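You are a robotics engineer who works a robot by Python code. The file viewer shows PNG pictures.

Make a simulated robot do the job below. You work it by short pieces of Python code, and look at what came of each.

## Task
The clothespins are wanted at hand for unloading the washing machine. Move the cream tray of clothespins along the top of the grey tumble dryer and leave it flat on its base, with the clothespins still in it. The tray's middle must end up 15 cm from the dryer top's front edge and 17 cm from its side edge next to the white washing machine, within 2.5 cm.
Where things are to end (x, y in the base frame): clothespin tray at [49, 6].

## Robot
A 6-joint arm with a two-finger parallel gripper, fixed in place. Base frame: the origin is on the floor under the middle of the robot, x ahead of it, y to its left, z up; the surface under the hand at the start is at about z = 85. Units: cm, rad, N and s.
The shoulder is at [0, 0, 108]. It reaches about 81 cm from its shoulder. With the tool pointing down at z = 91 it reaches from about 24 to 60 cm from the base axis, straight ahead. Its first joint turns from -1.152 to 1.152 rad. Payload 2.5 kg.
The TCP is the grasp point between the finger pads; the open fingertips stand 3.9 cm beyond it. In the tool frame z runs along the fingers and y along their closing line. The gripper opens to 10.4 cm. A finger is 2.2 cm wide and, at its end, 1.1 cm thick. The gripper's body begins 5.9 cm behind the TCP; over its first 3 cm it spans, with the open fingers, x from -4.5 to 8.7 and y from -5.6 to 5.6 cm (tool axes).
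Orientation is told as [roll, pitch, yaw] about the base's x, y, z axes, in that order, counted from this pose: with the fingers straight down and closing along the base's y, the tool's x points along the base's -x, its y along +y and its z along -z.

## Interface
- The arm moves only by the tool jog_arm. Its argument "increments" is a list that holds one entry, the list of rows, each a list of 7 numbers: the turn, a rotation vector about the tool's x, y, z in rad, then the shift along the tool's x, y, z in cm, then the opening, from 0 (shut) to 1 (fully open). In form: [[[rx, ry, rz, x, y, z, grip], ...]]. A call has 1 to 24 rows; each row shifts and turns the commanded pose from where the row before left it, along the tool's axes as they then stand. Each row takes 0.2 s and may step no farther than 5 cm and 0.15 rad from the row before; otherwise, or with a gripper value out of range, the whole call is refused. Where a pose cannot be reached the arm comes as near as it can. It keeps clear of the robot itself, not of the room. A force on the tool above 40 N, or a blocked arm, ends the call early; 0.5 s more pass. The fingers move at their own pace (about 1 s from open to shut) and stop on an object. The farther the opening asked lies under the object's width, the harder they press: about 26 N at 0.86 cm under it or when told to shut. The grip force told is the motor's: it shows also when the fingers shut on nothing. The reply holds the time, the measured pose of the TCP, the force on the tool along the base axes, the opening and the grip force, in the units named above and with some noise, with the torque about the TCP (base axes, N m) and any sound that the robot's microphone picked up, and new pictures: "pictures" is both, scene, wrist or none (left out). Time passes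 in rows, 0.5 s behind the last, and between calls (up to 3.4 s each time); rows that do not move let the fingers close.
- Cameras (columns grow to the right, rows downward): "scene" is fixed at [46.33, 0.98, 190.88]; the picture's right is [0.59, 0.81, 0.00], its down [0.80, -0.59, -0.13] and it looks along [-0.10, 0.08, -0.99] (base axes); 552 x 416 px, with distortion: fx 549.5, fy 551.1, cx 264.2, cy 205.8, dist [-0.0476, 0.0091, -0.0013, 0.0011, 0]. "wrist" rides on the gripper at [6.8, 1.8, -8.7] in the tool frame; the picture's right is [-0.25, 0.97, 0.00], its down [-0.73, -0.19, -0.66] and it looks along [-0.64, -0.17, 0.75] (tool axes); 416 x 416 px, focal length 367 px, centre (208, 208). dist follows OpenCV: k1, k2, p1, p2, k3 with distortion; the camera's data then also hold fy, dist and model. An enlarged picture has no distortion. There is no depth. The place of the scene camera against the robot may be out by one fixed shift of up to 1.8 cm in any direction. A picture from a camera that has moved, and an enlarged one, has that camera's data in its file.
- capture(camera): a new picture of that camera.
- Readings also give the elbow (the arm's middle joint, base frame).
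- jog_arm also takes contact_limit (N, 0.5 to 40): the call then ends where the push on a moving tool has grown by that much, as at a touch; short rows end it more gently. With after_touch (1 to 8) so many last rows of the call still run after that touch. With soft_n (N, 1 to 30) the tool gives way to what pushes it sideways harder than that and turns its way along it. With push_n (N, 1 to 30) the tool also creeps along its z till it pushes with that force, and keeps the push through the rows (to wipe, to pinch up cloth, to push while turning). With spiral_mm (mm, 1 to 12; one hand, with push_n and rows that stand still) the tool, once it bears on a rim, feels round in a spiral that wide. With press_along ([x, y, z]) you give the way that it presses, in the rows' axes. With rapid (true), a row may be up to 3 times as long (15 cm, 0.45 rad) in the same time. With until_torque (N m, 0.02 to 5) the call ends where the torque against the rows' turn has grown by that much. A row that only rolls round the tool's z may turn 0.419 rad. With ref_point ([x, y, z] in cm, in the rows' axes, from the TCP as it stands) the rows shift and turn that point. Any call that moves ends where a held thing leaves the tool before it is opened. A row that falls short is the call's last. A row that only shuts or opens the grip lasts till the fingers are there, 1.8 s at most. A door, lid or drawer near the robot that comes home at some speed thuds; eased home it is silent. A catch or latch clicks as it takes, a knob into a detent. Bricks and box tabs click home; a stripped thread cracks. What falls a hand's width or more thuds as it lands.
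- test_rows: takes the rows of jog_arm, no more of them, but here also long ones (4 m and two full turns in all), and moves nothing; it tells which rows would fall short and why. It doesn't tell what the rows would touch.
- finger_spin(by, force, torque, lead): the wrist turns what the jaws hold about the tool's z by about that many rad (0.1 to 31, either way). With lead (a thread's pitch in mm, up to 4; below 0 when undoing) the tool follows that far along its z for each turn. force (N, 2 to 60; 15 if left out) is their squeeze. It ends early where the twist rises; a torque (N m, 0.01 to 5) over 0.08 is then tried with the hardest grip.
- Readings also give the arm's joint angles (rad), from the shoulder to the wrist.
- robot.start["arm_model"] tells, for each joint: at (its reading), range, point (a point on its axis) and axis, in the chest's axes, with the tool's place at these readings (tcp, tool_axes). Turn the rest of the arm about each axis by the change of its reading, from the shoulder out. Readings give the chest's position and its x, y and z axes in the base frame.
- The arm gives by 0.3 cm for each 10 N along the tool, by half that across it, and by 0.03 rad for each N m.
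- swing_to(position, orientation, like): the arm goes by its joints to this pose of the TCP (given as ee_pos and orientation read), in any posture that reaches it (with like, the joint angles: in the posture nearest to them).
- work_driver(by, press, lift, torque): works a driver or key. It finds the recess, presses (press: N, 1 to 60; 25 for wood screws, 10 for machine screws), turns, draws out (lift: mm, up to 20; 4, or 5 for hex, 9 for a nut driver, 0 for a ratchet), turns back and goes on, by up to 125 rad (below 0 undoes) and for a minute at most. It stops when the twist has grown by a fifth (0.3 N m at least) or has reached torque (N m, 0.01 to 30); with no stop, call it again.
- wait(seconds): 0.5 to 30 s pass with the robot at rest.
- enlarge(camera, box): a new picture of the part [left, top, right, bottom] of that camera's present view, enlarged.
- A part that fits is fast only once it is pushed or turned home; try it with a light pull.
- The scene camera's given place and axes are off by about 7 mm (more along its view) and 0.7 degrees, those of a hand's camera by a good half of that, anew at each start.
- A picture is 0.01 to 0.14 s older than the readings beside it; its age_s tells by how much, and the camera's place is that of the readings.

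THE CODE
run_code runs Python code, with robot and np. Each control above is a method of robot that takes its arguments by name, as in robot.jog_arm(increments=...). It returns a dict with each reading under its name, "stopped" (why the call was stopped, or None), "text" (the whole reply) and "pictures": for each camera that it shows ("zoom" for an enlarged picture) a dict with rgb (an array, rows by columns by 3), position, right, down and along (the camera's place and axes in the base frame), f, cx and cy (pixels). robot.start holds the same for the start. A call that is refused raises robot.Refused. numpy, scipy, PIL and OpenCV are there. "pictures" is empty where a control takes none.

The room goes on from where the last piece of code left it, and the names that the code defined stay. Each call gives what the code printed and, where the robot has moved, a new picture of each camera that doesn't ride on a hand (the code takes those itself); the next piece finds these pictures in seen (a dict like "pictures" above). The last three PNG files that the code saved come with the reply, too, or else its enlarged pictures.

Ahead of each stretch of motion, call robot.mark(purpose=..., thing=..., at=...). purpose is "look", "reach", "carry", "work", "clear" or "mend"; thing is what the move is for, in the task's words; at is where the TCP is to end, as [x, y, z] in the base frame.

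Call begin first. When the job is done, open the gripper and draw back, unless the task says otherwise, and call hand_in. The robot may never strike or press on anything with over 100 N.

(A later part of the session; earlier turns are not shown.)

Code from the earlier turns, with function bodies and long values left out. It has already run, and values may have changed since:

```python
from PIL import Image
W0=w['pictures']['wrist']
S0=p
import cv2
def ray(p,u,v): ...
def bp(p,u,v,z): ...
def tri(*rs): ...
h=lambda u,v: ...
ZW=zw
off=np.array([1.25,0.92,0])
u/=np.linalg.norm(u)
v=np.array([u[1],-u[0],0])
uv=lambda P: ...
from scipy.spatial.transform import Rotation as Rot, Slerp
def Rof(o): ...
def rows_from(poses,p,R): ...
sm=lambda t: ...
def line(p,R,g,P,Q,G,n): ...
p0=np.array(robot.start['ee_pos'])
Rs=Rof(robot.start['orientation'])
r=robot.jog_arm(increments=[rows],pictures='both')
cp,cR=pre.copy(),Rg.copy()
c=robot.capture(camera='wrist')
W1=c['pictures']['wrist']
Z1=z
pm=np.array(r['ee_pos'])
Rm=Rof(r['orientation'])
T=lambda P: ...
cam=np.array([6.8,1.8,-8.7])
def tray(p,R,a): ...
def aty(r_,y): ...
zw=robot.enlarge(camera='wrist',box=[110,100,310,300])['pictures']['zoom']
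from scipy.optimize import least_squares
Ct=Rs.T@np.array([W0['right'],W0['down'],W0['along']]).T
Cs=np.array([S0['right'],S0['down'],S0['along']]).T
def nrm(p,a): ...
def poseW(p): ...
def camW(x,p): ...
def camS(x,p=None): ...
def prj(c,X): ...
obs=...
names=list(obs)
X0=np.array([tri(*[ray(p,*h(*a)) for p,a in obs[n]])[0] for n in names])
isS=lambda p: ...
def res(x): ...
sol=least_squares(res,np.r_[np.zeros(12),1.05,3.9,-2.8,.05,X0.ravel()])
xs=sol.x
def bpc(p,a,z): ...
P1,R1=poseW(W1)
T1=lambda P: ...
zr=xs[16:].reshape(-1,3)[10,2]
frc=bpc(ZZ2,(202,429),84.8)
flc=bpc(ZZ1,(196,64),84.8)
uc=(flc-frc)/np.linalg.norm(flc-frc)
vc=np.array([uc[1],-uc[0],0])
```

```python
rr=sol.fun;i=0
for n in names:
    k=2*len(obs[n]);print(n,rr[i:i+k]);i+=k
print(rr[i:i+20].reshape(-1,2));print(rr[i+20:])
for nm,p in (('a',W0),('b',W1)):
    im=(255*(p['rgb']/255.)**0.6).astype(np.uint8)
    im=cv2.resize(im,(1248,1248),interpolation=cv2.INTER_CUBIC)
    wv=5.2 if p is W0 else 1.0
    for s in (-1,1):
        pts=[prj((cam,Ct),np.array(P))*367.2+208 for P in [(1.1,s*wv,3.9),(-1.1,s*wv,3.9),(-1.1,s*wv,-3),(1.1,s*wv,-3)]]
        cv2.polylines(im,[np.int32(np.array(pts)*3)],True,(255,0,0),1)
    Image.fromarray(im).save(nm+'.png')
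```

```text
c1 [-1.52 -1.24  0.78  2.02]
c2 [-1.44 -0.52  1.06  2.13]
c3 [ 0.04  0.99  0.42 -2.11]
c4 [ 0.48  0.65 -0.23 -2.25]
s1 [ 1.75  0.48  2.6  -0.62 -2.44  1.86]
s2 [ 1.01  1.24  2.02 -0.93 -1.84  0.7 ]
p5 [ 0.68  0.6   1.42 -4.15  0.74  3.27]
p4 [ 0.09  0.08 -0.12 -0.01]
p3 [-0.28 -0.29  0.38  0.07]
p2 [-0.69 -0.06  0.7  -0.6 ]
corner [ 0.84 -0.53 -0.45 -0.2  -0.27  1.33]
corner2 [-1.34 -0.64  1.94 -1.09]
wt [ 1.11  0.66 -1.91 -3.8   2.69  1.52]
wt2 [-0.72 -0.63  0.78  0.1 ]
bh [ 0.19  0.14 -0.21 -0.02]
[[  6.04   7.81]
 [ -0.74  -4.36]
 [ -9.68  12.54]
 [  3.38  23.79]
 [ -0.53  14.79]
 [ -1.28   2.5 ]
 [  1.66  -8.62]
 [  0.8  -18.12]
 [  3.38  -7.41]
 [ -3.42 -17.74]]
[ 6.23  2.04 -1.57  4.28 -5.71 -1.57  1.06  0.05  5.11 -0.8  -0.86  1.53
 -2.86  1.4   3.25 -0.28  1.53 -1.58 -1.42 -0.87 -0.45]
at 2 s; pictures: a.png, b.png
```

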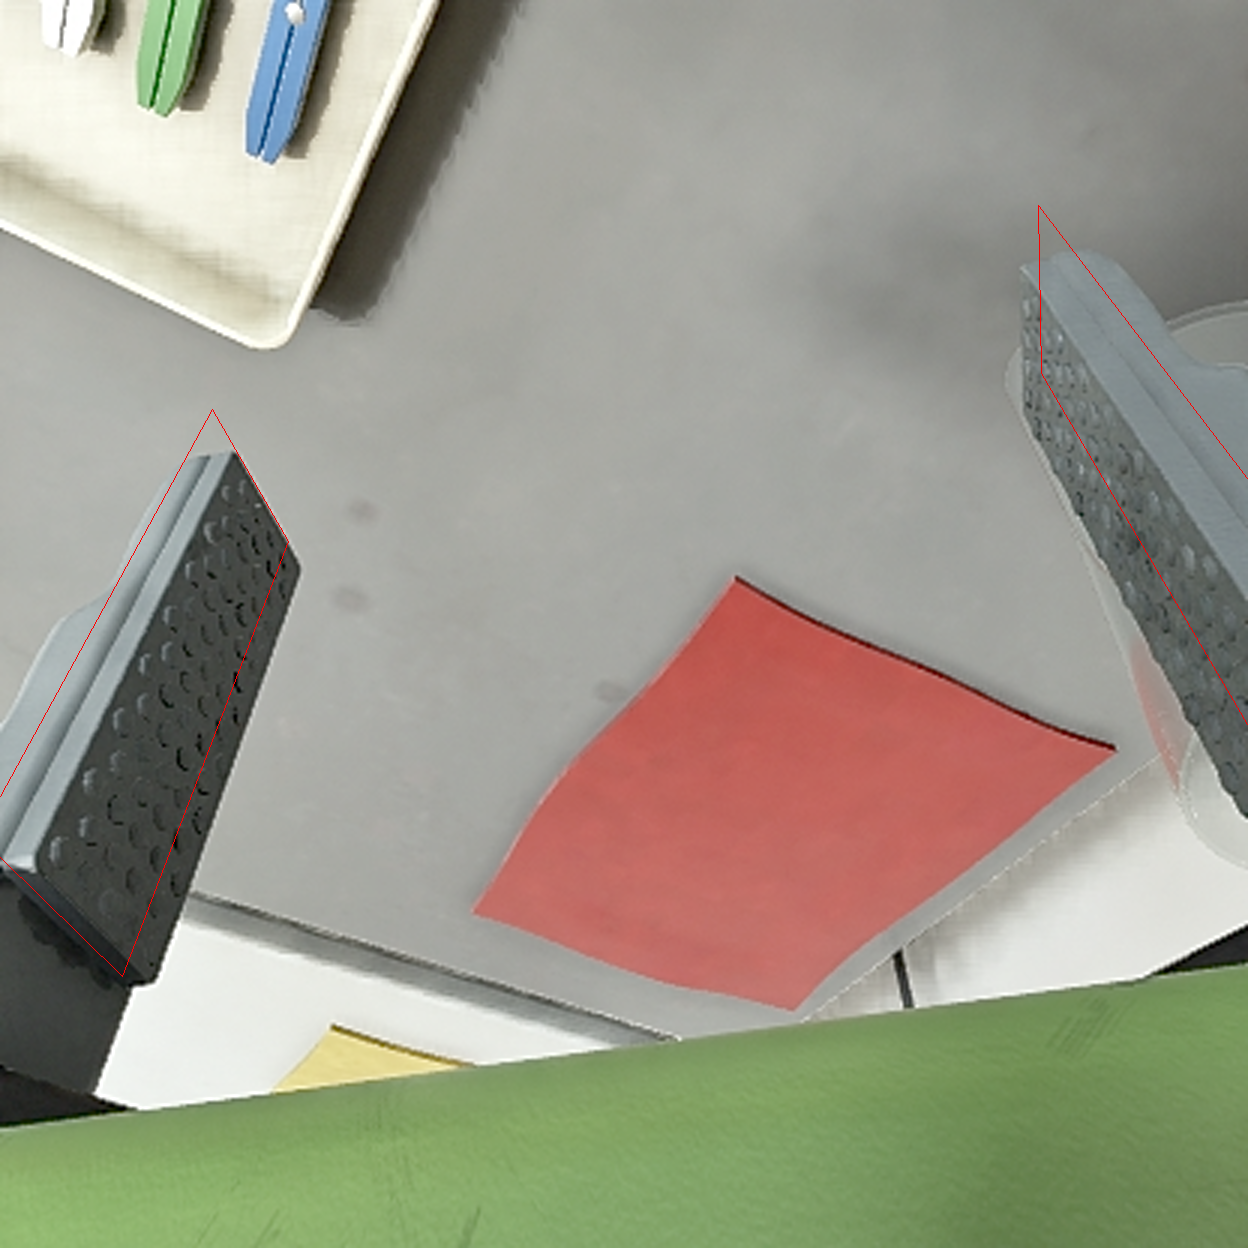

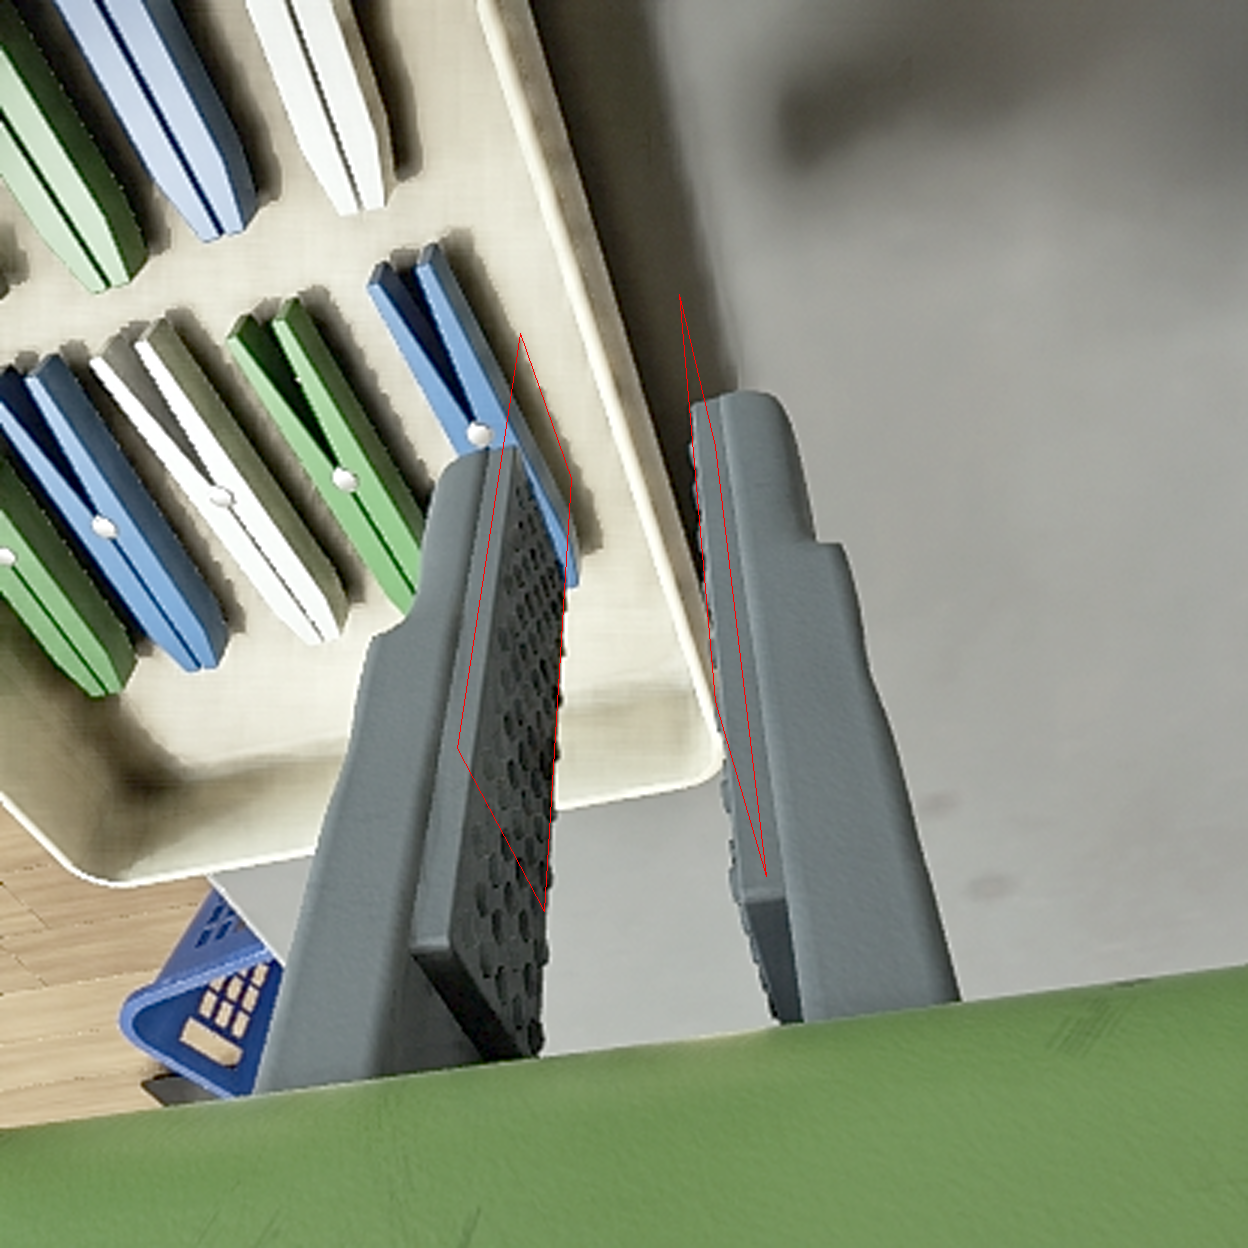

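```python
def res2(x):
    X=x[18:].reshape(-1,3);o=[]
    for n,P in zip(names,X):
        for p,a in obs[n]:
            sg=(0.7/550 if p is S0 else 0.3/550) if isS(p) else 1.5/367
            o+=list((prj((camS if isS(p) else camW)(x,p),P)-nrm(p,a))/sg)
    hw,zt,zb,e,dz,dx=x[12:18];c=(cam+x[:3],Rot.from_rotvec(x[3:6]).as_matrix()@Ct)
    for p,a,P in [(W0,(155,302),(hw,-5.2-e,zt)),(W0,(199,378),(-hw,-5.2-e,zt)),(W0,(105,652),(-hw,-5.2-e,zb)),(W0,(22,580),(hw,-5.2-e,zb)),(W0,(681,180),(hw,5.2+e,zt)),(W0,(683,270),(-hw,5.2+e,zt)),(W1,(344,297),(hw,-1-e,zt+dz)),(W1,(298,628),(hw,-1-e,zb+dz)),(W1,(462,269),(hw,1+e,zt+dz)),(W1,(497,602),(hw,1+e,zb+dz))]:
        o+=list((prj(c,np.array(P)+[dx,0,0])-nrm(p,a))*367)
    o+=list(x[:3]/.3)+list(x[3:6]/.006)+list(x[6:9]/1.2)+list(x[9:12]/.01)+[(hw-1.05)/.1,(zt-3.9)/.15,(e-.05)/.08,dx/.2]
    o+=[(X[4,2]-X[5,2])/.05,(X[0,2]-X[1,2])/.15,(X[0,2]-X[2,2])/.15,(X[0,2]-X[3,2])/.15,(X[10,2]-X[11,2])/.05,(X[6,2]-X[9,2])/.05]
    return np.array(o)
sol=least_squares(res2,np.r_[np.zeros(12),1.05,3.9,-2.8,.05,0,0,X0.ravel()]);xs=sol.x
print(sol.cost,xs[:3],np.degrees(xs[3:6]),xs[6:9],np.degrees(xs[9:12]),xs[12:18])
XX=xs[18:].reshape(-1,3)
for n,P in zip(names,XX):print(n,P)
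zr=XX[10,2]
for a in [(325,5),(380,190),(420,320),(470,465)]: print('rim',T1(bpc(W1,a,zr)))
for p,a in [(ZZ0,(872,490)),(ZZ0,(945,10)),(ZZ1,(914,400)),(ZZ0,(780,597)),(ZZ1,(850,325)),(ZZ0,(101,420))]: print('rimS',T1(bpc(p,a,zr)))
for a in [(289,163),(257,135),(259,85)]: print('pin',T1(bpc(W1,a,XX[6,2]-.1)))
zt=XX[4,2]
frc=bpc(ZZ2,(202,429),zt-.3);flc=bpc(ZZ1,(196,64),zt-.3);uc=(flc-frc)/np.linalg.norm(flc-frc);vc=np.array([uc[1],-uc[0],0])
print(np.linalg.norm(flc-frc),frc+15*vc+17*uc, P1,cp)
ps=[poseW(robot.capture(camera='wrist')['pictures']['wrist'])[0] for i in range(4)];print(ps)
```

```text
18.535232725563844 [ 0.66  0.16 -0.4 ] [-0.17  0.    0.02] [ 0.34  0.56 -0.06] [ 0.24 -0.38  0.4 ] [ 1.01  4.   -2.95  0.12 -1.52 -0.18]
c1 [52.81 29.93 85.05]
c2 [66.65 44.39 85.01]
c3 [70.69 12.77 85.09]
c4 [84.64 27.17 85.07]
s1 [46.23 17.19 84.9 ]
s2 [50.01 14.99 84.9 ]
p5 [30.31 22.5  86.34]
p4 [28.45 20.31 86.36]
p3 [26.47 18.74 86.36]
p2 [24.6  16.85 86.34]
corner [37.83 18.66 88.46]
corner2 [27.05  8.05 88.45]
wt [29.54 16.06 86.4 ]
wt2 [26.91 25.42 86.33]
bh [28.08 25.16 85.87]
rim [ 4.7  -0.52  6.77]
rim [ 0.86 -0.56  6.77]
rim [-2.76 -0.56  6.76]
rim [-8.22 -0.41  6.76]
rimS [-8.3  -0.34  6.76]
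rimS [ 2.   -0.48  6.77]
rimS [ 9.62 -0.39  6.77]
rimS [-10.84  -1.84   6.76]
rimS [11.01 -1.98  6.77]
rimS [ -9.61 -16.25   6.81]
pin [ 1.19 -2.92  9.  ]
pin [ 2.05 -3.43  9.  ]
pin [ 3.12 -2.92  9.  ]
60.13460930317862 [48.68  5.84 84.6 ] [31.07 26.62 95.22] [31.02 26.43 95.5 ]
[array([31.07, 26.62, 95.22]), array([31.07, 26.62, 95.22]), array([31.07, 26.62, 95.22]), array([31.07, 26.62, 95.22])]
at 2 s; pictures: none, as the robot has not moved
```

```python
cp=np.array([31.1,26.52,95.3])
gp=cp+cR@np.array([0.3,-0.45,6.75])
robot.mark(purpose='reach',thing='cream tray of clothespins',at=[float(a) for a in gp])
g=2.0/10.4
rows=rows_from([(cp+(gp-cp)*np.array([a,a,b]),cR,g) for a,b in [(.5,.17),(.9,.35),(1,.55),(1,.75),(1,.92),(1,1)]],cp,cR)
r=robot.jog_arm(increments=[rows],contact_limit=5,pictures='wrist');print(r['text'],r['stopped'])
cp=gp.copy()
W2=r['pictures']['wrist']
Image.fromarray(W2['rgb']).resize((832,832),Image.LANCZOS).save('w.png')
```

```text
time_s: 5.5
ee_pos: [30.43, 26.25, 88.59]
orientation: [-0.003, 0.003, -0.798]
wrist_force: [0.6, -0.1, 0.2]
moment: [0.01, 0.03, 0.0]
width: 2.0
grasp_force: 0.1
joint angles: [-0.71, 0.717, 0.0, 1.874, -0.161, 0.639, 1.342]
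elbow: [18.04, 15.69, 131.25]
joints allow a turn about the tool's z of: [1.571, -4.363]
chest position: [-0.05, 0.02, 107.98]
chest axes: [[1.0, 0.0, 0.0], [0.0, 1.0, 0.0], [0.0, 0.0, 1.0]] None
at 6 s; pictures: scene, w.png
```

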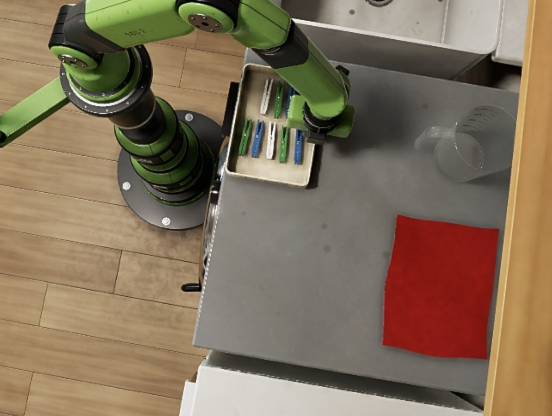

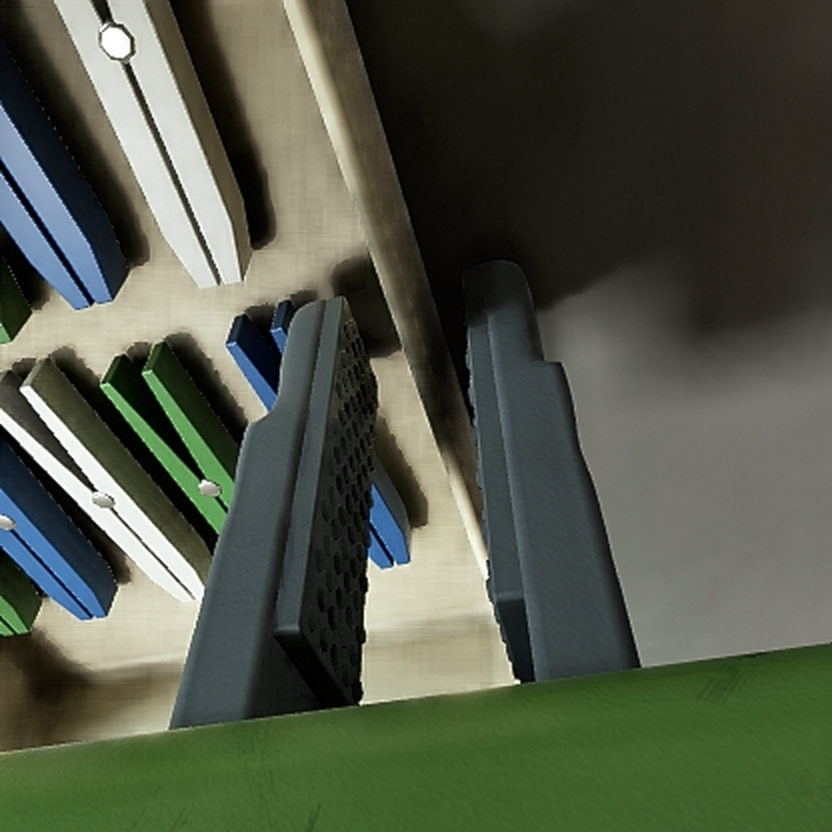

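```python
r=robot.jog_arm(increments=[[[0,0,0,0,0,0.3,0],[0,0,0,0,0,0,0],[0,0,0,0,0,0,0]]],pictures='wrist');print(r['text'],r['stopped'])
cp=cp+np.array([0,0,-.3])
W3=r['pictures']['wrist'];r3=r
Image.fromarray(W3['rgb']).resize((832,832),Image.LANCZOS).save('w.png')
z=robot.enlarge(camera='scene',box=[215,60,385,200])['pictures']['zoom'];Z3=z
Image.fromarray(z['rgb']).resize((z['rgb'].shape[1]*2,z['rgb'].shape[0]*2),Image.LANCZOS).save('z.png')
```

```text
time_s: 6.2
ee_pos: [30.47, 26.18, 88.25]
orientation: [-0.001, 0.003, -0.798]
wrist_force: [0.2, 0.5, 0.4]
mean force: [0.25, 0.09, -0.35]
moment: [0.04, 0.02, 0.02]
width: 0.33
grasp_force: 23.1
joint angles: [-0.71, 0.728, 0.0, 1.871, -0.159, 0.632, 1.346]
elbow: [18.29, 15.51, 130.79]
joints allow a turn about the tool's z of: [1.571, -4.363]
chest position: [-0.05, 0.02, 107.98]
chest axes: [[1.0, 0.0, 0.0], [0.0, 1.0, 0.0], [0.0, 0.0, 1.0]] None
at 6 s; pictures: scene, w.png, z.png
```

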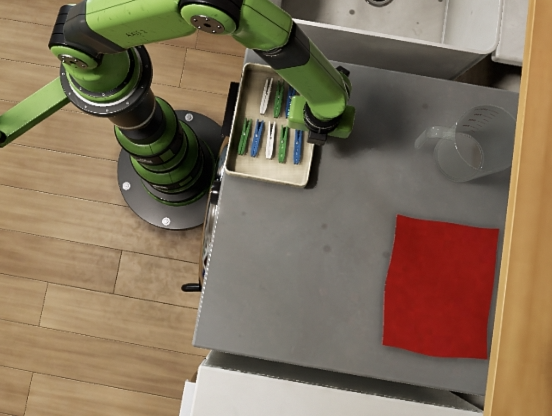

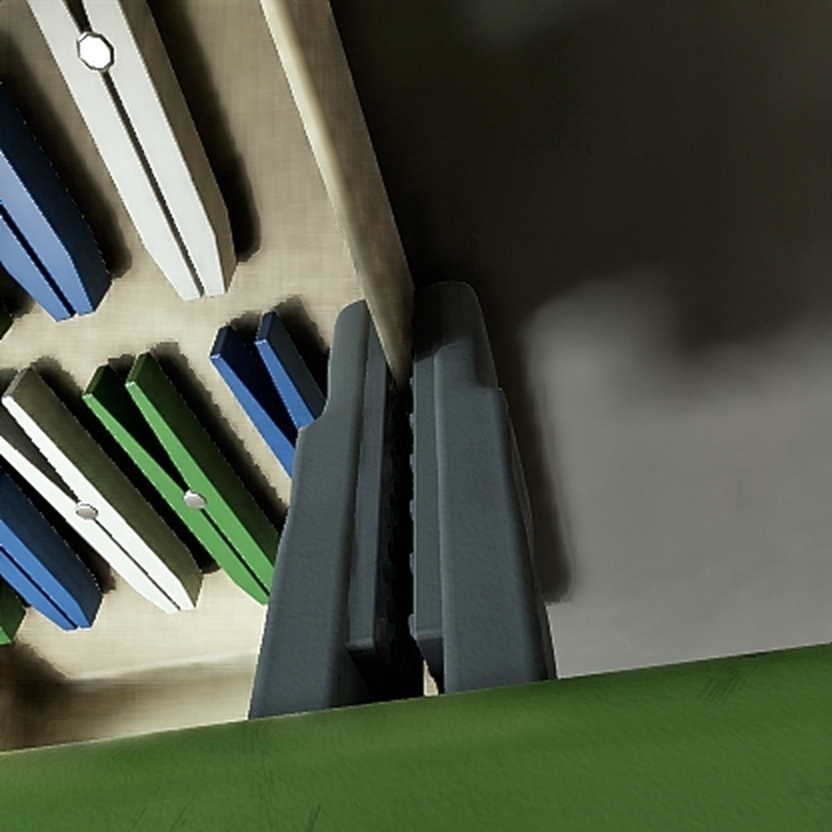

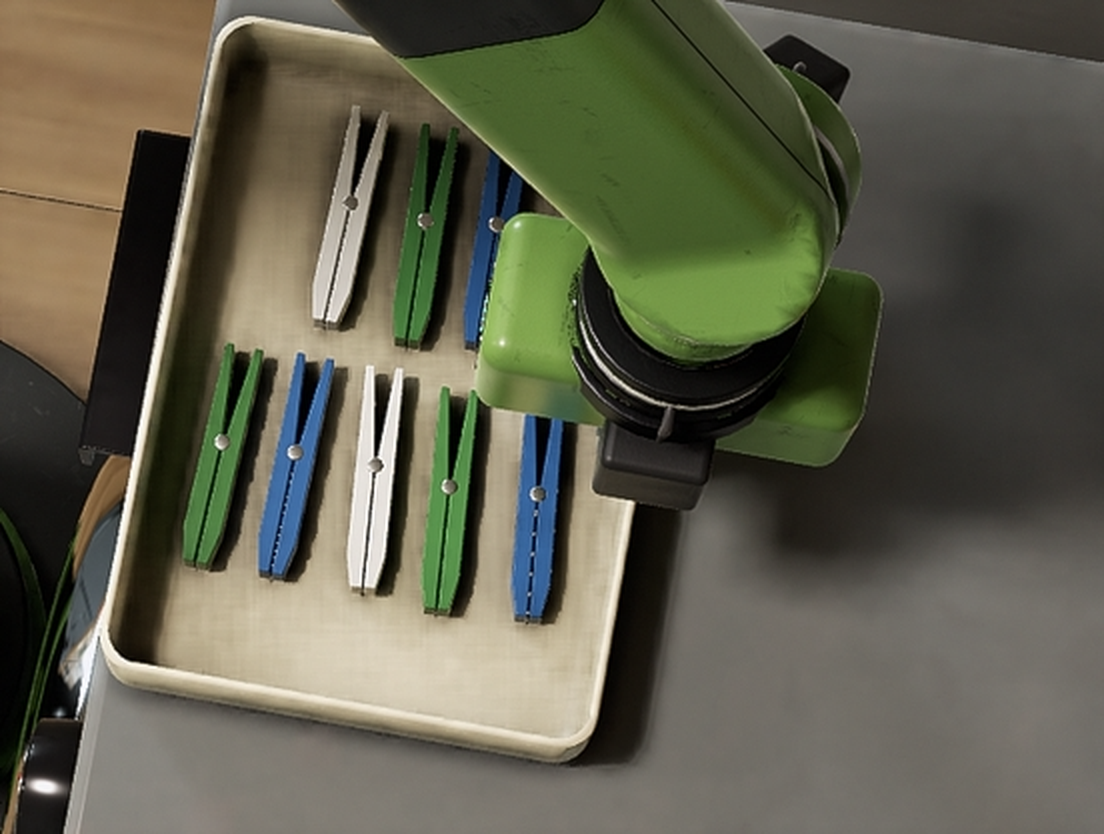

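```python
tgt=np.array([48.8,5.9,0])+7.9*v+0.2*u;tgt[2]=cp[2];print(cp,tgt)
robot.mark(purpose='carry',thing='cream tray of clothespins',at=[float(a) for a in tgt])
d=(tgt-cp)/np.linalg.norm(tgt-cp)
poses=[(cp+d*a+np.array([0,0,b]),cR,0) for a,b in [(0,.3),(.15,1.0),(.6,1.8),(1.2,2.4),(1.6,2.6)]]
r=robot.jog_arm(increments=[rows_from(poses,cp,cR)],pictures='wrist');print(r['text'],r['stopped'])
cp=poses[-1][0]
W4=r['pictures']['wrist']
Image.fromarray(W4['rgb']).resize((832,832),Image.LANCZOS).save('w.png')
z=robot.enlarge(camera='scene',box=[215,60,385,200])['pictures']['zoom'];Z4=z
Image.fromarray(z['rgb']).resize((z['rgb'].shape[1]*2,z['rgb'].shape[0]*2),Image.LANCZOS).save('z.png')
```

```text
[30.57 26.42 88.25] [54.34 11.53 88.25]
time_s: 7.7
ee_pos: [32.07, 25.38, 91.15]
orientation: [-0.001, 0.003, -0.798]
wrist_force: [0.7, -0.2, -0.1]
moment: [0.04, -0.02, -0.04]
width: 0.45
grasp_force: 0.1
joint angles: [-0.67, 0.674, 0.0, 1.834, -0.188, 0.738, 1.278]
elbow: [17.7, 14.05, 132.19]
joints allow a turn about the tool's z of: [1.745, -4.189]
chest position: [-0.05, 0.02, 107.98]
chest axes: [[1.0, 0.0, 0.0], [0.0, 1.0, 0.0], [0.0, 0.0, 1.0]] None
at 8 s; pictures: scene, w.png, z.png
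```

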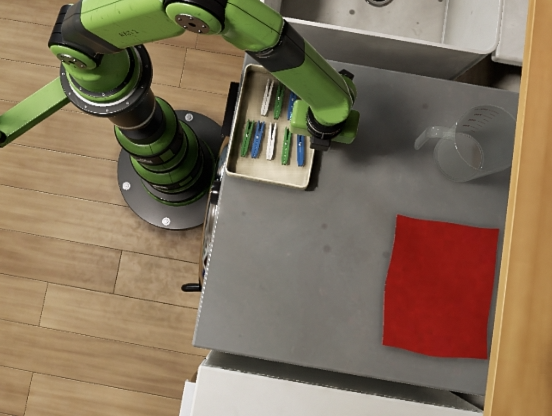

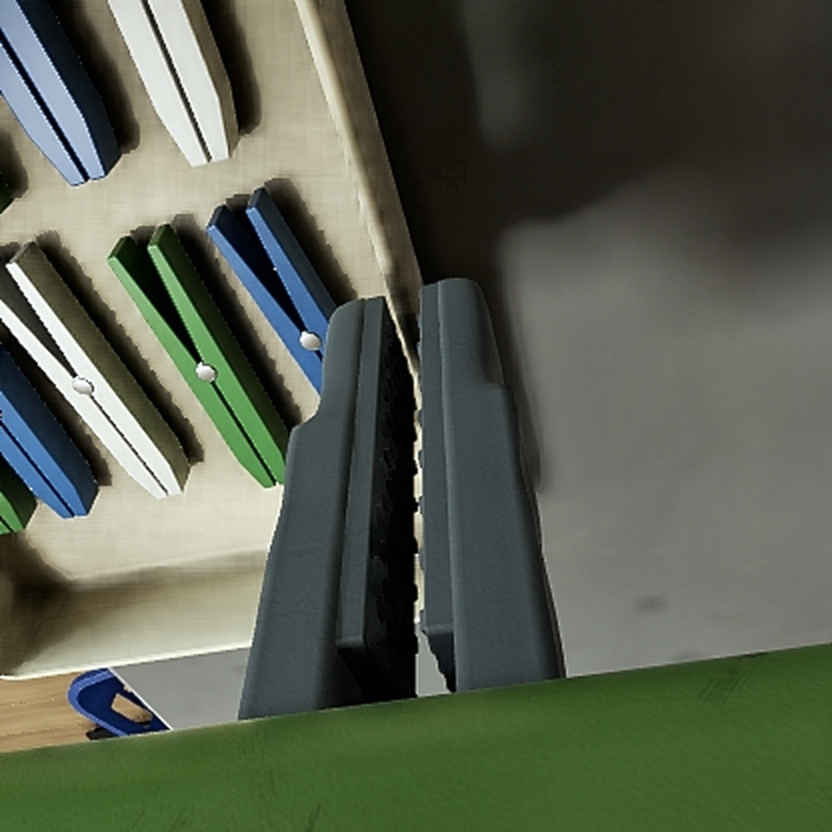

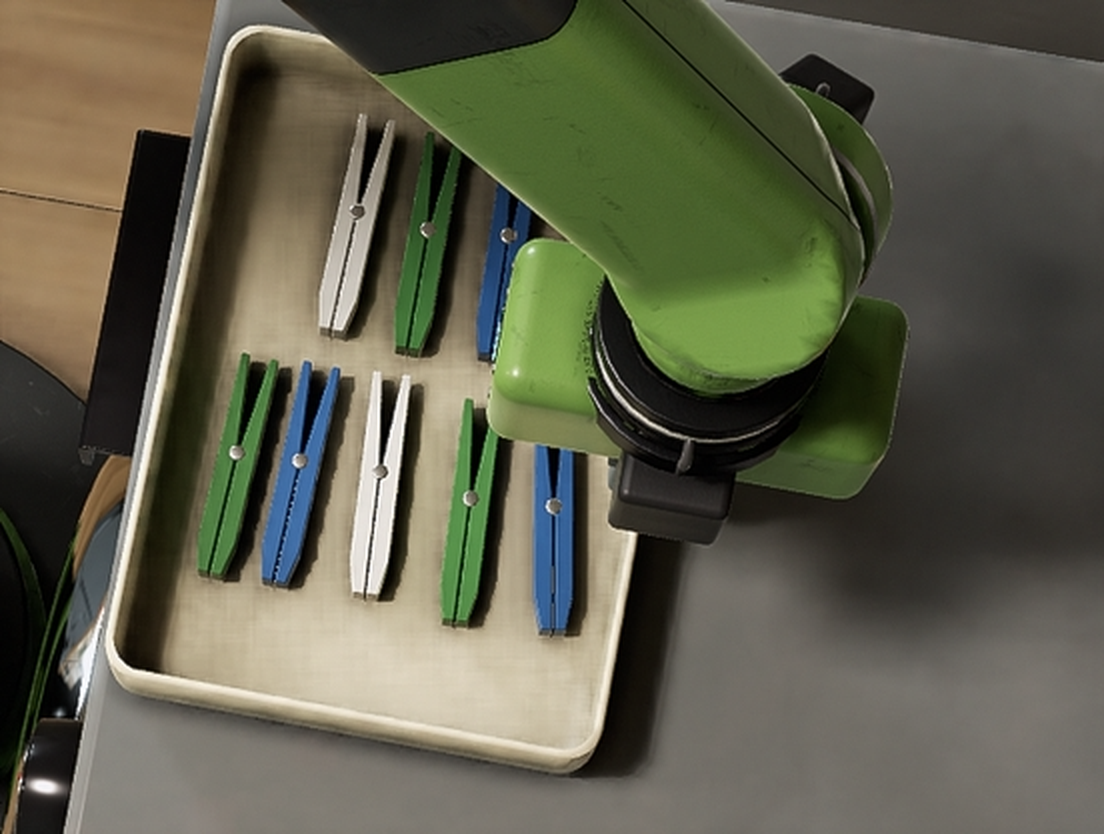

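```python
print(r['text'])
W5=robot.capture(camera='wrist')['pictures']['wrist']
Image.fromarray(W5['rgb']).resize((832,832),Image.LANCZOS).save('w.png')
z=robot.enlarge(camera='scene',box=[215,60,385,200])['pictures']['zoom'];Z5=z
Image.fromarray(z['rgb']).resize((z['rgb'].shape[1]*2,z['rgb'].shape[0]*2),Image.LANCZOS).save('z.png')
for W in (W2,W3,W4,W5): print(poseW(W)[0],W['age_s'])
print(cp)
```

```text
time_s: 7.7
ee_pos: [32.07, 25.38, 91.15]
orientation: [-0.001, 0.003, -0.798]
wrist_force: [0.7, -0.2, -0.1]
moment: [0.04, -0.02, -0.04]
width: 0.45
grasp_force: 0.1
joint angles: [-0.67, 0.674, 0.0, 1.834, -0.188, 0.738, 1.278]
elbow: [17.7, 14.05, 132.19]
joints allow a turn about the tool's z of: [1.745, -4.189]
chest position: [-0.05, 0.02, 107.98]
chest axes: [[1.0, 0.0, 0.0], [0.0, 1.0, 0.0], [0.0, 0.0, 1.0]]
[30.41 26.26 88.59] 0.038
[30.46 26.44 88.22] 0.021
[31.93 25.58 90.98] 0.042
[31.93 25.58 90.98] 0.042
[31.92 25.57 90.85]
at 8 s; pictures: w.png, z.png
```

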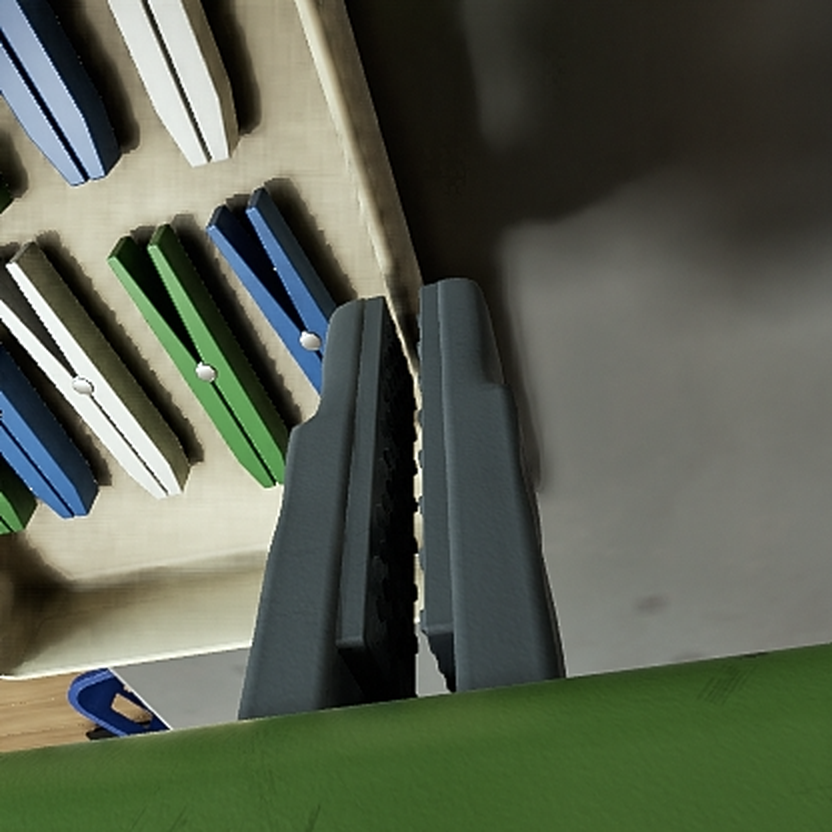

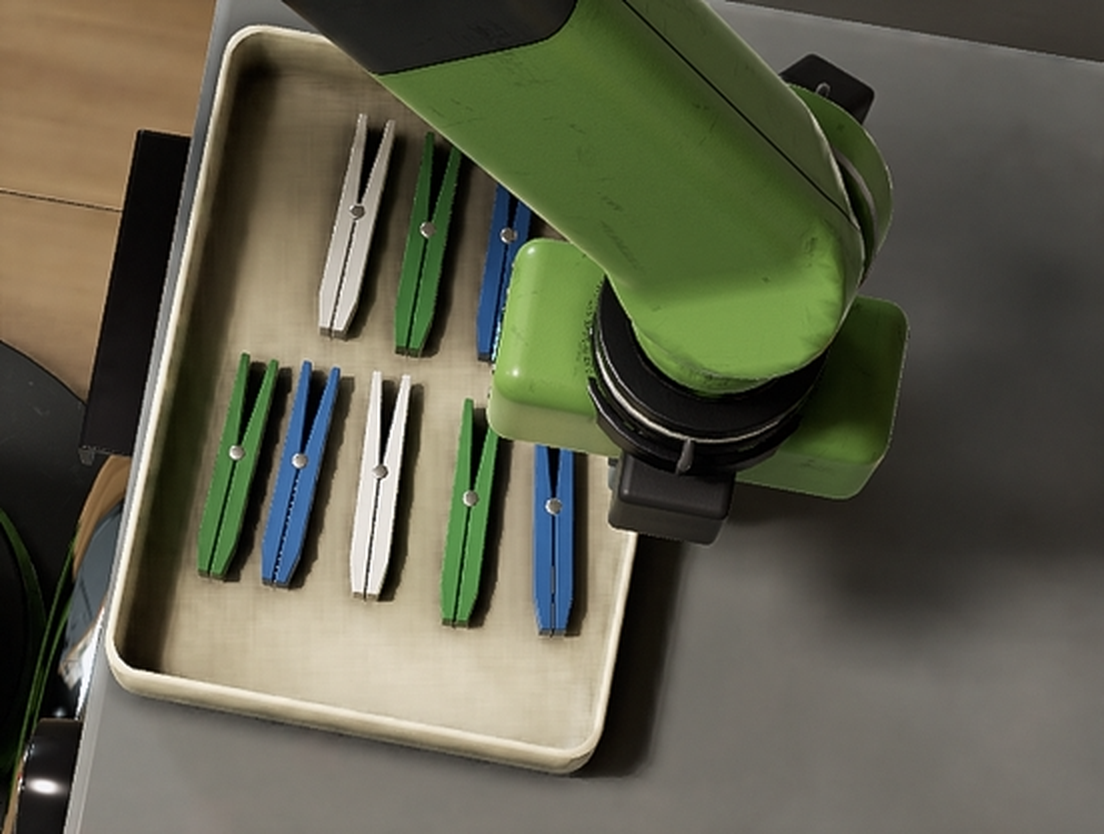

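```python
P5,R5=poseW(W5);T5=lambda P:R5.T@(P-P5)
for a in [(303,5),(345,140),(385,270)]: print('rim',T5(bpc(W5,a,zr)))
for n,a in [('back',(604,690)),('back',(629,560)),('near',(550,749)),('near',(160,675)),('far',(300,33)),('front',(112,620)),('front',(220,80))]: print(n,T5(bpc(Z5,a,zr)))
def rayc(p,a):
    o,C=(camS if isS(p) else camW)(xs,p);d=C@np.r_[nrm(p,a),1];return o,d/np.linalg.norm(d)
for a,b in [((310,341),(554,506)),((205,371),(471,498)),((83,385),(380,471))]: print(tri(rayc(W5,a),rayc(Z5,b)))
c=(cam+xs[:3],Rot.from_rotvec(xs[3:6]).as_matrix()@Ct)
for p,a in [(W5,(384,297)),(W5,(420,286)),(W1,(344,297)),(W1,(462,269))]:
    d=c[1]@np.r_[nrm(p,a),1];print('tip',c[0]+d*(xs[12]+xs[17]-c[0][0])/d[0])
P3,R3=poseW(W3)
for a in [(270,5),(310,130)]: print('rim held',R3.T@(bpc(W3,a,zr)-P3))
```

```text
rim [ 5.51 -0.16  2.53]
rim [ 3.55 -0.19  2.53]
rim [ 1.16 -0.23  2.52]
back [-7.51 -0.36  2.51]
back [-3.21 -0.25  2.51]
near [-9.68 -1.74  2.5 ]
near [ -9.47 -14.34   2.54]
far [ 12.24 -13.63   2.59]
front [ -7.98 -16.16   2.55]
front [ 10.22 -15.92   2.59]
(array([30.83, 22.65, 86.27]), [np.float64(0.004605334660898936), np.float64(0.004605334660896101)])
(array([29.03, 20.61, 86.25]), [np.float64(0.006414387232877725), np.float64(0.006414387232877855)])
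(array([26.58, 18.73, 86.23]), [np.float64(0.03504700456533985), np.float64(0.03504700456533801)])
tip [ 0.83 -0.33  2.18]
tip [0.83 0.33 2.28]
tip [ 0.83 -1.11  2.51]
tip [0.83 1.11 2.53]
rim held [ 6.06  0.   -0.24]
rim held [ 4.7  -0.04 -0.24]
at 8 s; pictures: none, as the robot has not moved
```

```python
gp=cp+cR@np.array([0,-0.2,2.8])
robot.mark(purpose='mend',thing='cream tray of clothespins',at=[float(a) for a in gp])
rows=[[0,0,0,0,0,0,g],[0,0,0,0,-.2,.8,g],[0,0,0,0,0,1.2,g],[0,0,0,0,0,.8,g]]
r=robot.jog_arm(increments=[rows],contact_limit=5);print(r['text'],r['stopped'])
if not r['stopped'] and r['width']>1.6:
    cp=gp.copy()
    r=robot.jog_arm(increments=[[[0,0,0,0,0,0,0]]*3],pictures='wrist');print(r['text'],r['stopped'])
W6=robot.capture(camera='wrist')['pictures']['wrist']
Image.fromarray(W6['rgb']).resize((832,832),Image.LANCZOS).save('w.png')
z=robot.enlarge(camera='scene',box=[215,60,385,200])['pictures']['zoom'];Z6=z
Image.fromarray(z['rgb']).resize((z['rgb'].shape[1]*2,z['rgb'].shape[0]*2),Image.LANCZOS).save('z.png')
```

```text
time_s: 9.9
ee_pos: [31.89, 25.28, 88.74]
orientation: [-0.003, 0.003, -0.798]
wrist_force: [0.6, -0.2, 1.7]
moment: [-0.05, 0.03, 0.04]
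width: 1.95
grasp_force: 0.1
joint angles: [-0.67, 0.724, 0.0, 1.85, -0.169, 0.665, 1.299]
elbow: [18.82, 14.54, 131.01]
joints allow a turn about the tool's z of: [1.571, -4.189]
chest position: [-0.05, 0.02, 107.98]
chest axes: [[1.0, 0.0, 0.0], [0.0, 1.0, 0.0], [0.0, 0.0, 1.0]]
stopped in row 4: the force on the tool changed by as much as was asked; the commanded pose now lies on the row's line, as far along as the tool got stopped in row 4: the force on the tool changed by as much as was asked; the commanded pose now lies on the row's line, as far along as the tool got
at 10 s; pictures: scene, w.png, z.png
```

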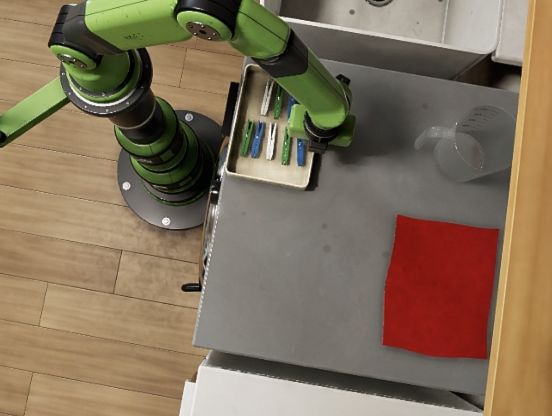

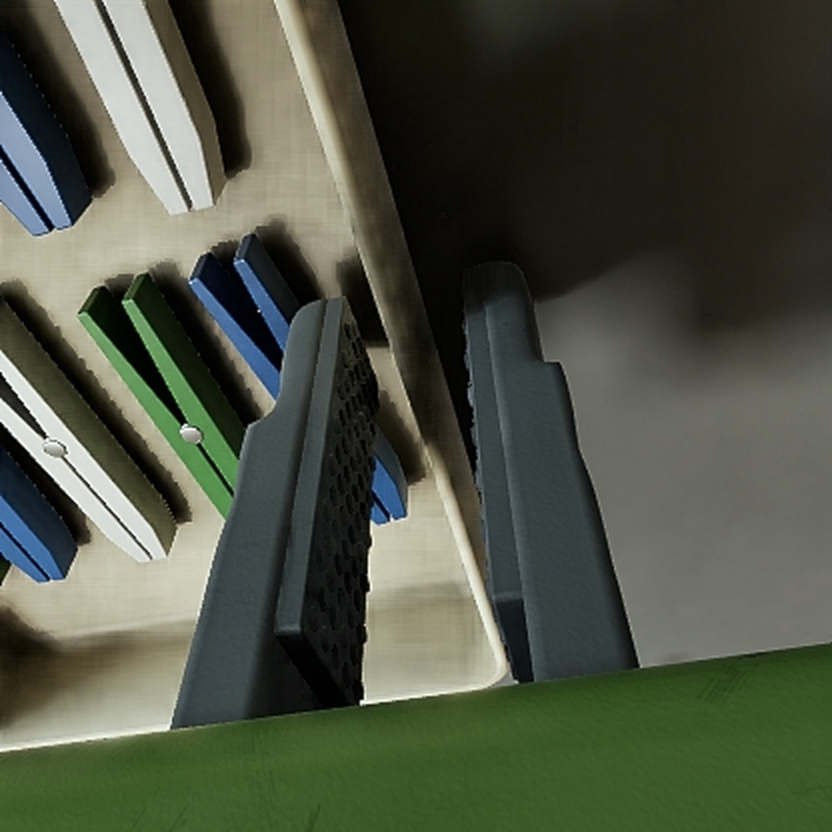

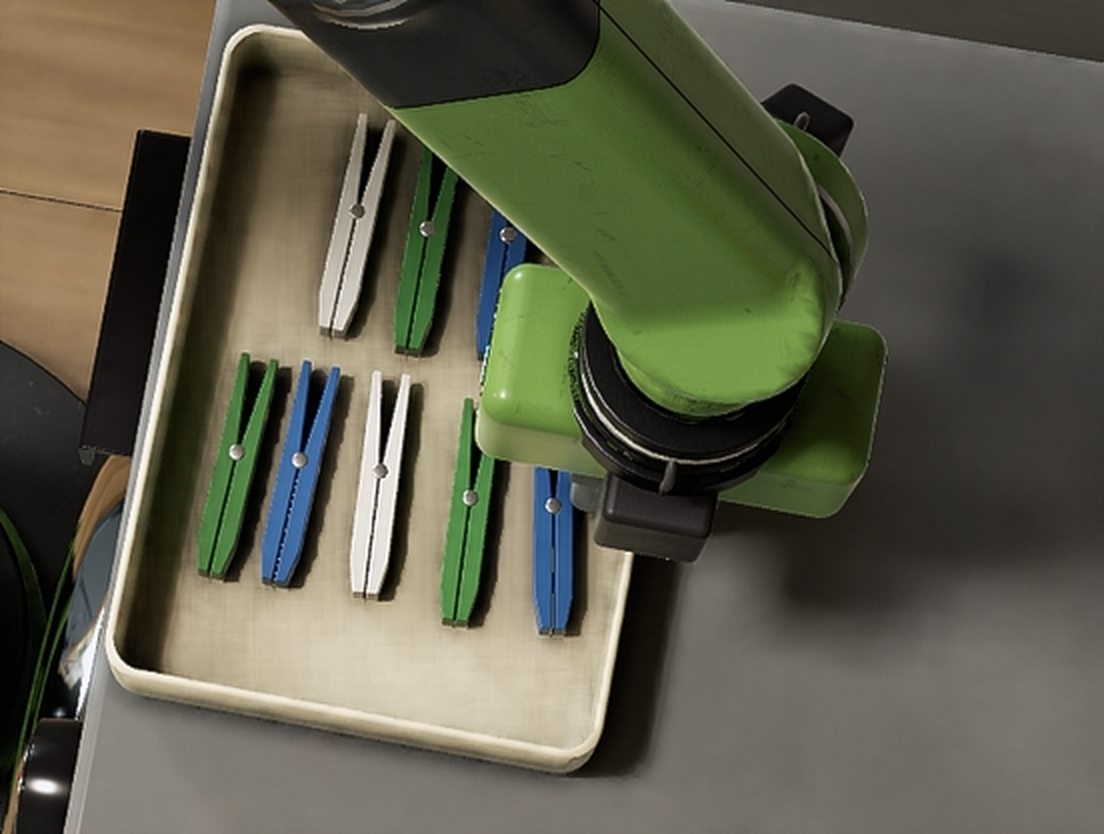

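```python
g2=1.25/10.4
r=robot.jog_arm(increments=[[[0,0,0,0,0,0,g2],[0,0,0,0,0,.65,g2],[0,0,0,0,0,0,0],[0,0,0,0,0,0,0],[0,0,0,0,0,0,0]]],pictures='wrist');print(r['text'],r['stopped'])
W7=r['pictures']['wrist'];r7=r;print(poseW(W7)[0])
Image.fromarray(W7['rgb']).resize((832,832),Image.LANCZOS).save('w.png')
z=robot.enlarge(camera='scene',box=[215,60,385,200])['pictures']['zoom'];Z7=z
Image.fromarray(z['rgb']).resize((z['rgb'].shape[1]*2,z['rgb'].shape[0]*2),Image.LANCZOS).save('z.png')
```

```text
time_s: 12.0
ee_pos: [31.91, 25.23, 88.09]
orientation: [0.002, 0.002, -0.8]
wrist_force: [-0.2, -0.4, 0.6]
mean force: [-0.02, 0.32, 0.15]
moment: [-0.12, -0.03, -0.04]
width: 0.27
grasp_force: 22.8
joint angles: [-0.67, 0.74, 0.0, 1.854, -0.157, 0.634, 1.304]
elbow: [18.93, 14.95, 130.5]
joints allow a turn about the tool's z of: [1.571, -4.189]
chest position: [-0.05, 0.02, 107.98]
chest axes: [[1.0, 0.0, 0.0], [0.0, 1.0, 0.0], [0.0, 0.0, 1.0]] None
[31.77 25.44 88.03]
at 12 s; pictures: scene, w.png, z.png
```

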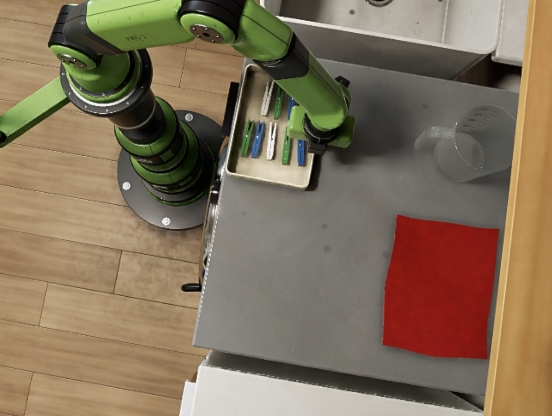

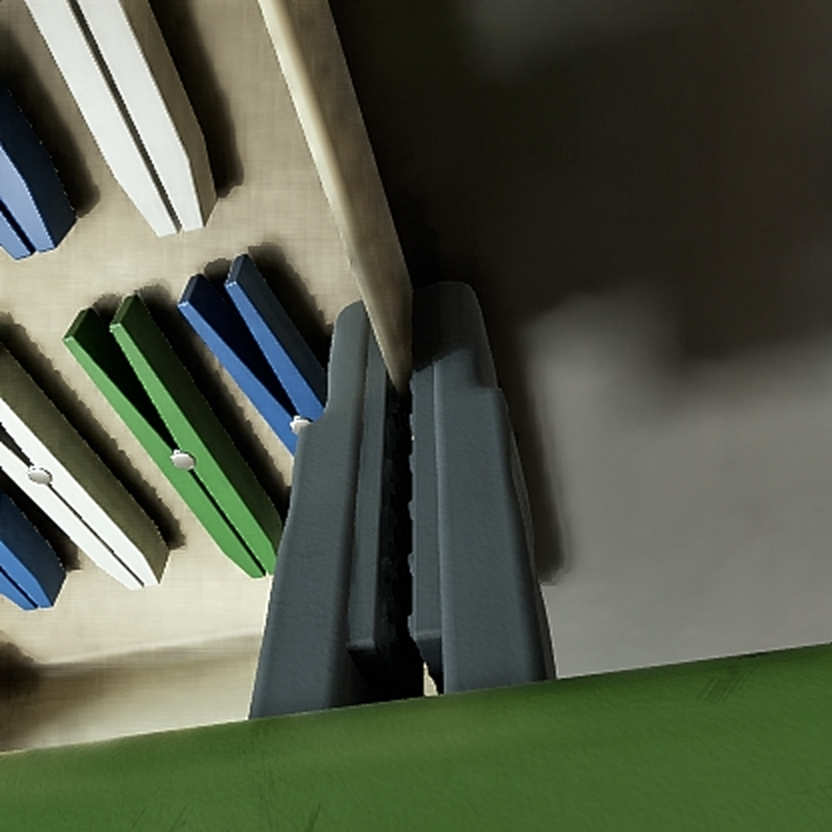

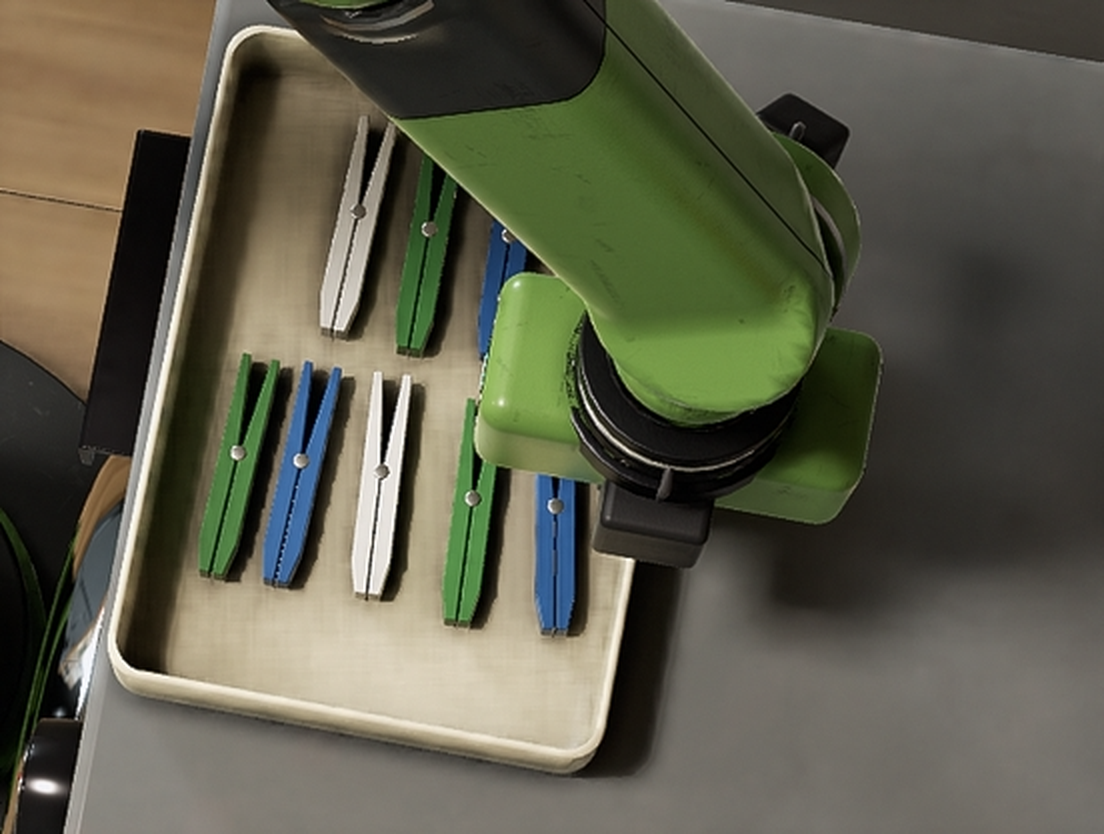

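```python
cp=np.array([31.8,25.38,88.05])
ctr=cp+1.35*u-7.95*v
D=np.array([48.8-ctr[0],5.9-ctr[1],0]);print(ctr,D)
robot.mark(purpose='carry',thing='cream tray of clothespins',at=[float(a) for a in cp+D])
n=20
poses=[(cp+D*sm(i/n)+np.array([0,0,.15*min(1,i/2,(n-i)/3)]),cR,0) for i in range(1,n+1)]
r=robot.jog_arm(increments=[rows_from(poses,cp,cR)],pictures='wrist');print(r['text'],r['stopped'])
cp=poses[-1][0]
W8=r['pictures']['wrist'];print(poseW(W8)[0],cp)
Image.fromarray(W8['rgb']).resize((832,832),Image.LANCZOS).save('w.png')
z=robot.enlarge(camera='scene',box=[170,190,400,390])['pictures']['zoom'];Z8=z
Image.fromarray(z['rgb']).resize((z['rgb'].shape[1]*2,z['rgb'].shape[0]*2),Image.LANCZOS).save('z.png')
```

```text
[25.14 20.83 88.05] [ 23.66 -14.93   0.  ]
time_s: 16.4
ee_pos: [55.28, 10.41, 88.11]
orientation: [0.0, 0.002, -0.803]
wrist_force: [-0.5, -0.7, 3.4]
moment: [-0.01, 0.03, -0.03]
width: 0.27
grasp_force: 23.0
joint angles: [-0.185, 1.147, 0.0, 0.911, -0.353, 1.278, 0.63]
elbow: [30.85, 5.69, 119.2]
joints allow a turn about the tool's z of: [2.269, -3.665]
chest position: [-0.06, 0.02, 107.98]
chest axes: [[1.0, 0.0, 0.0001], [0.0, 1.0, 0.0], [-0.0001, 0.0, 1.0]] None
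[55.28 10.56 87.93] [55.46 10.45 88.05]
at 16 s; pictures: scene, w.png, z.png
```

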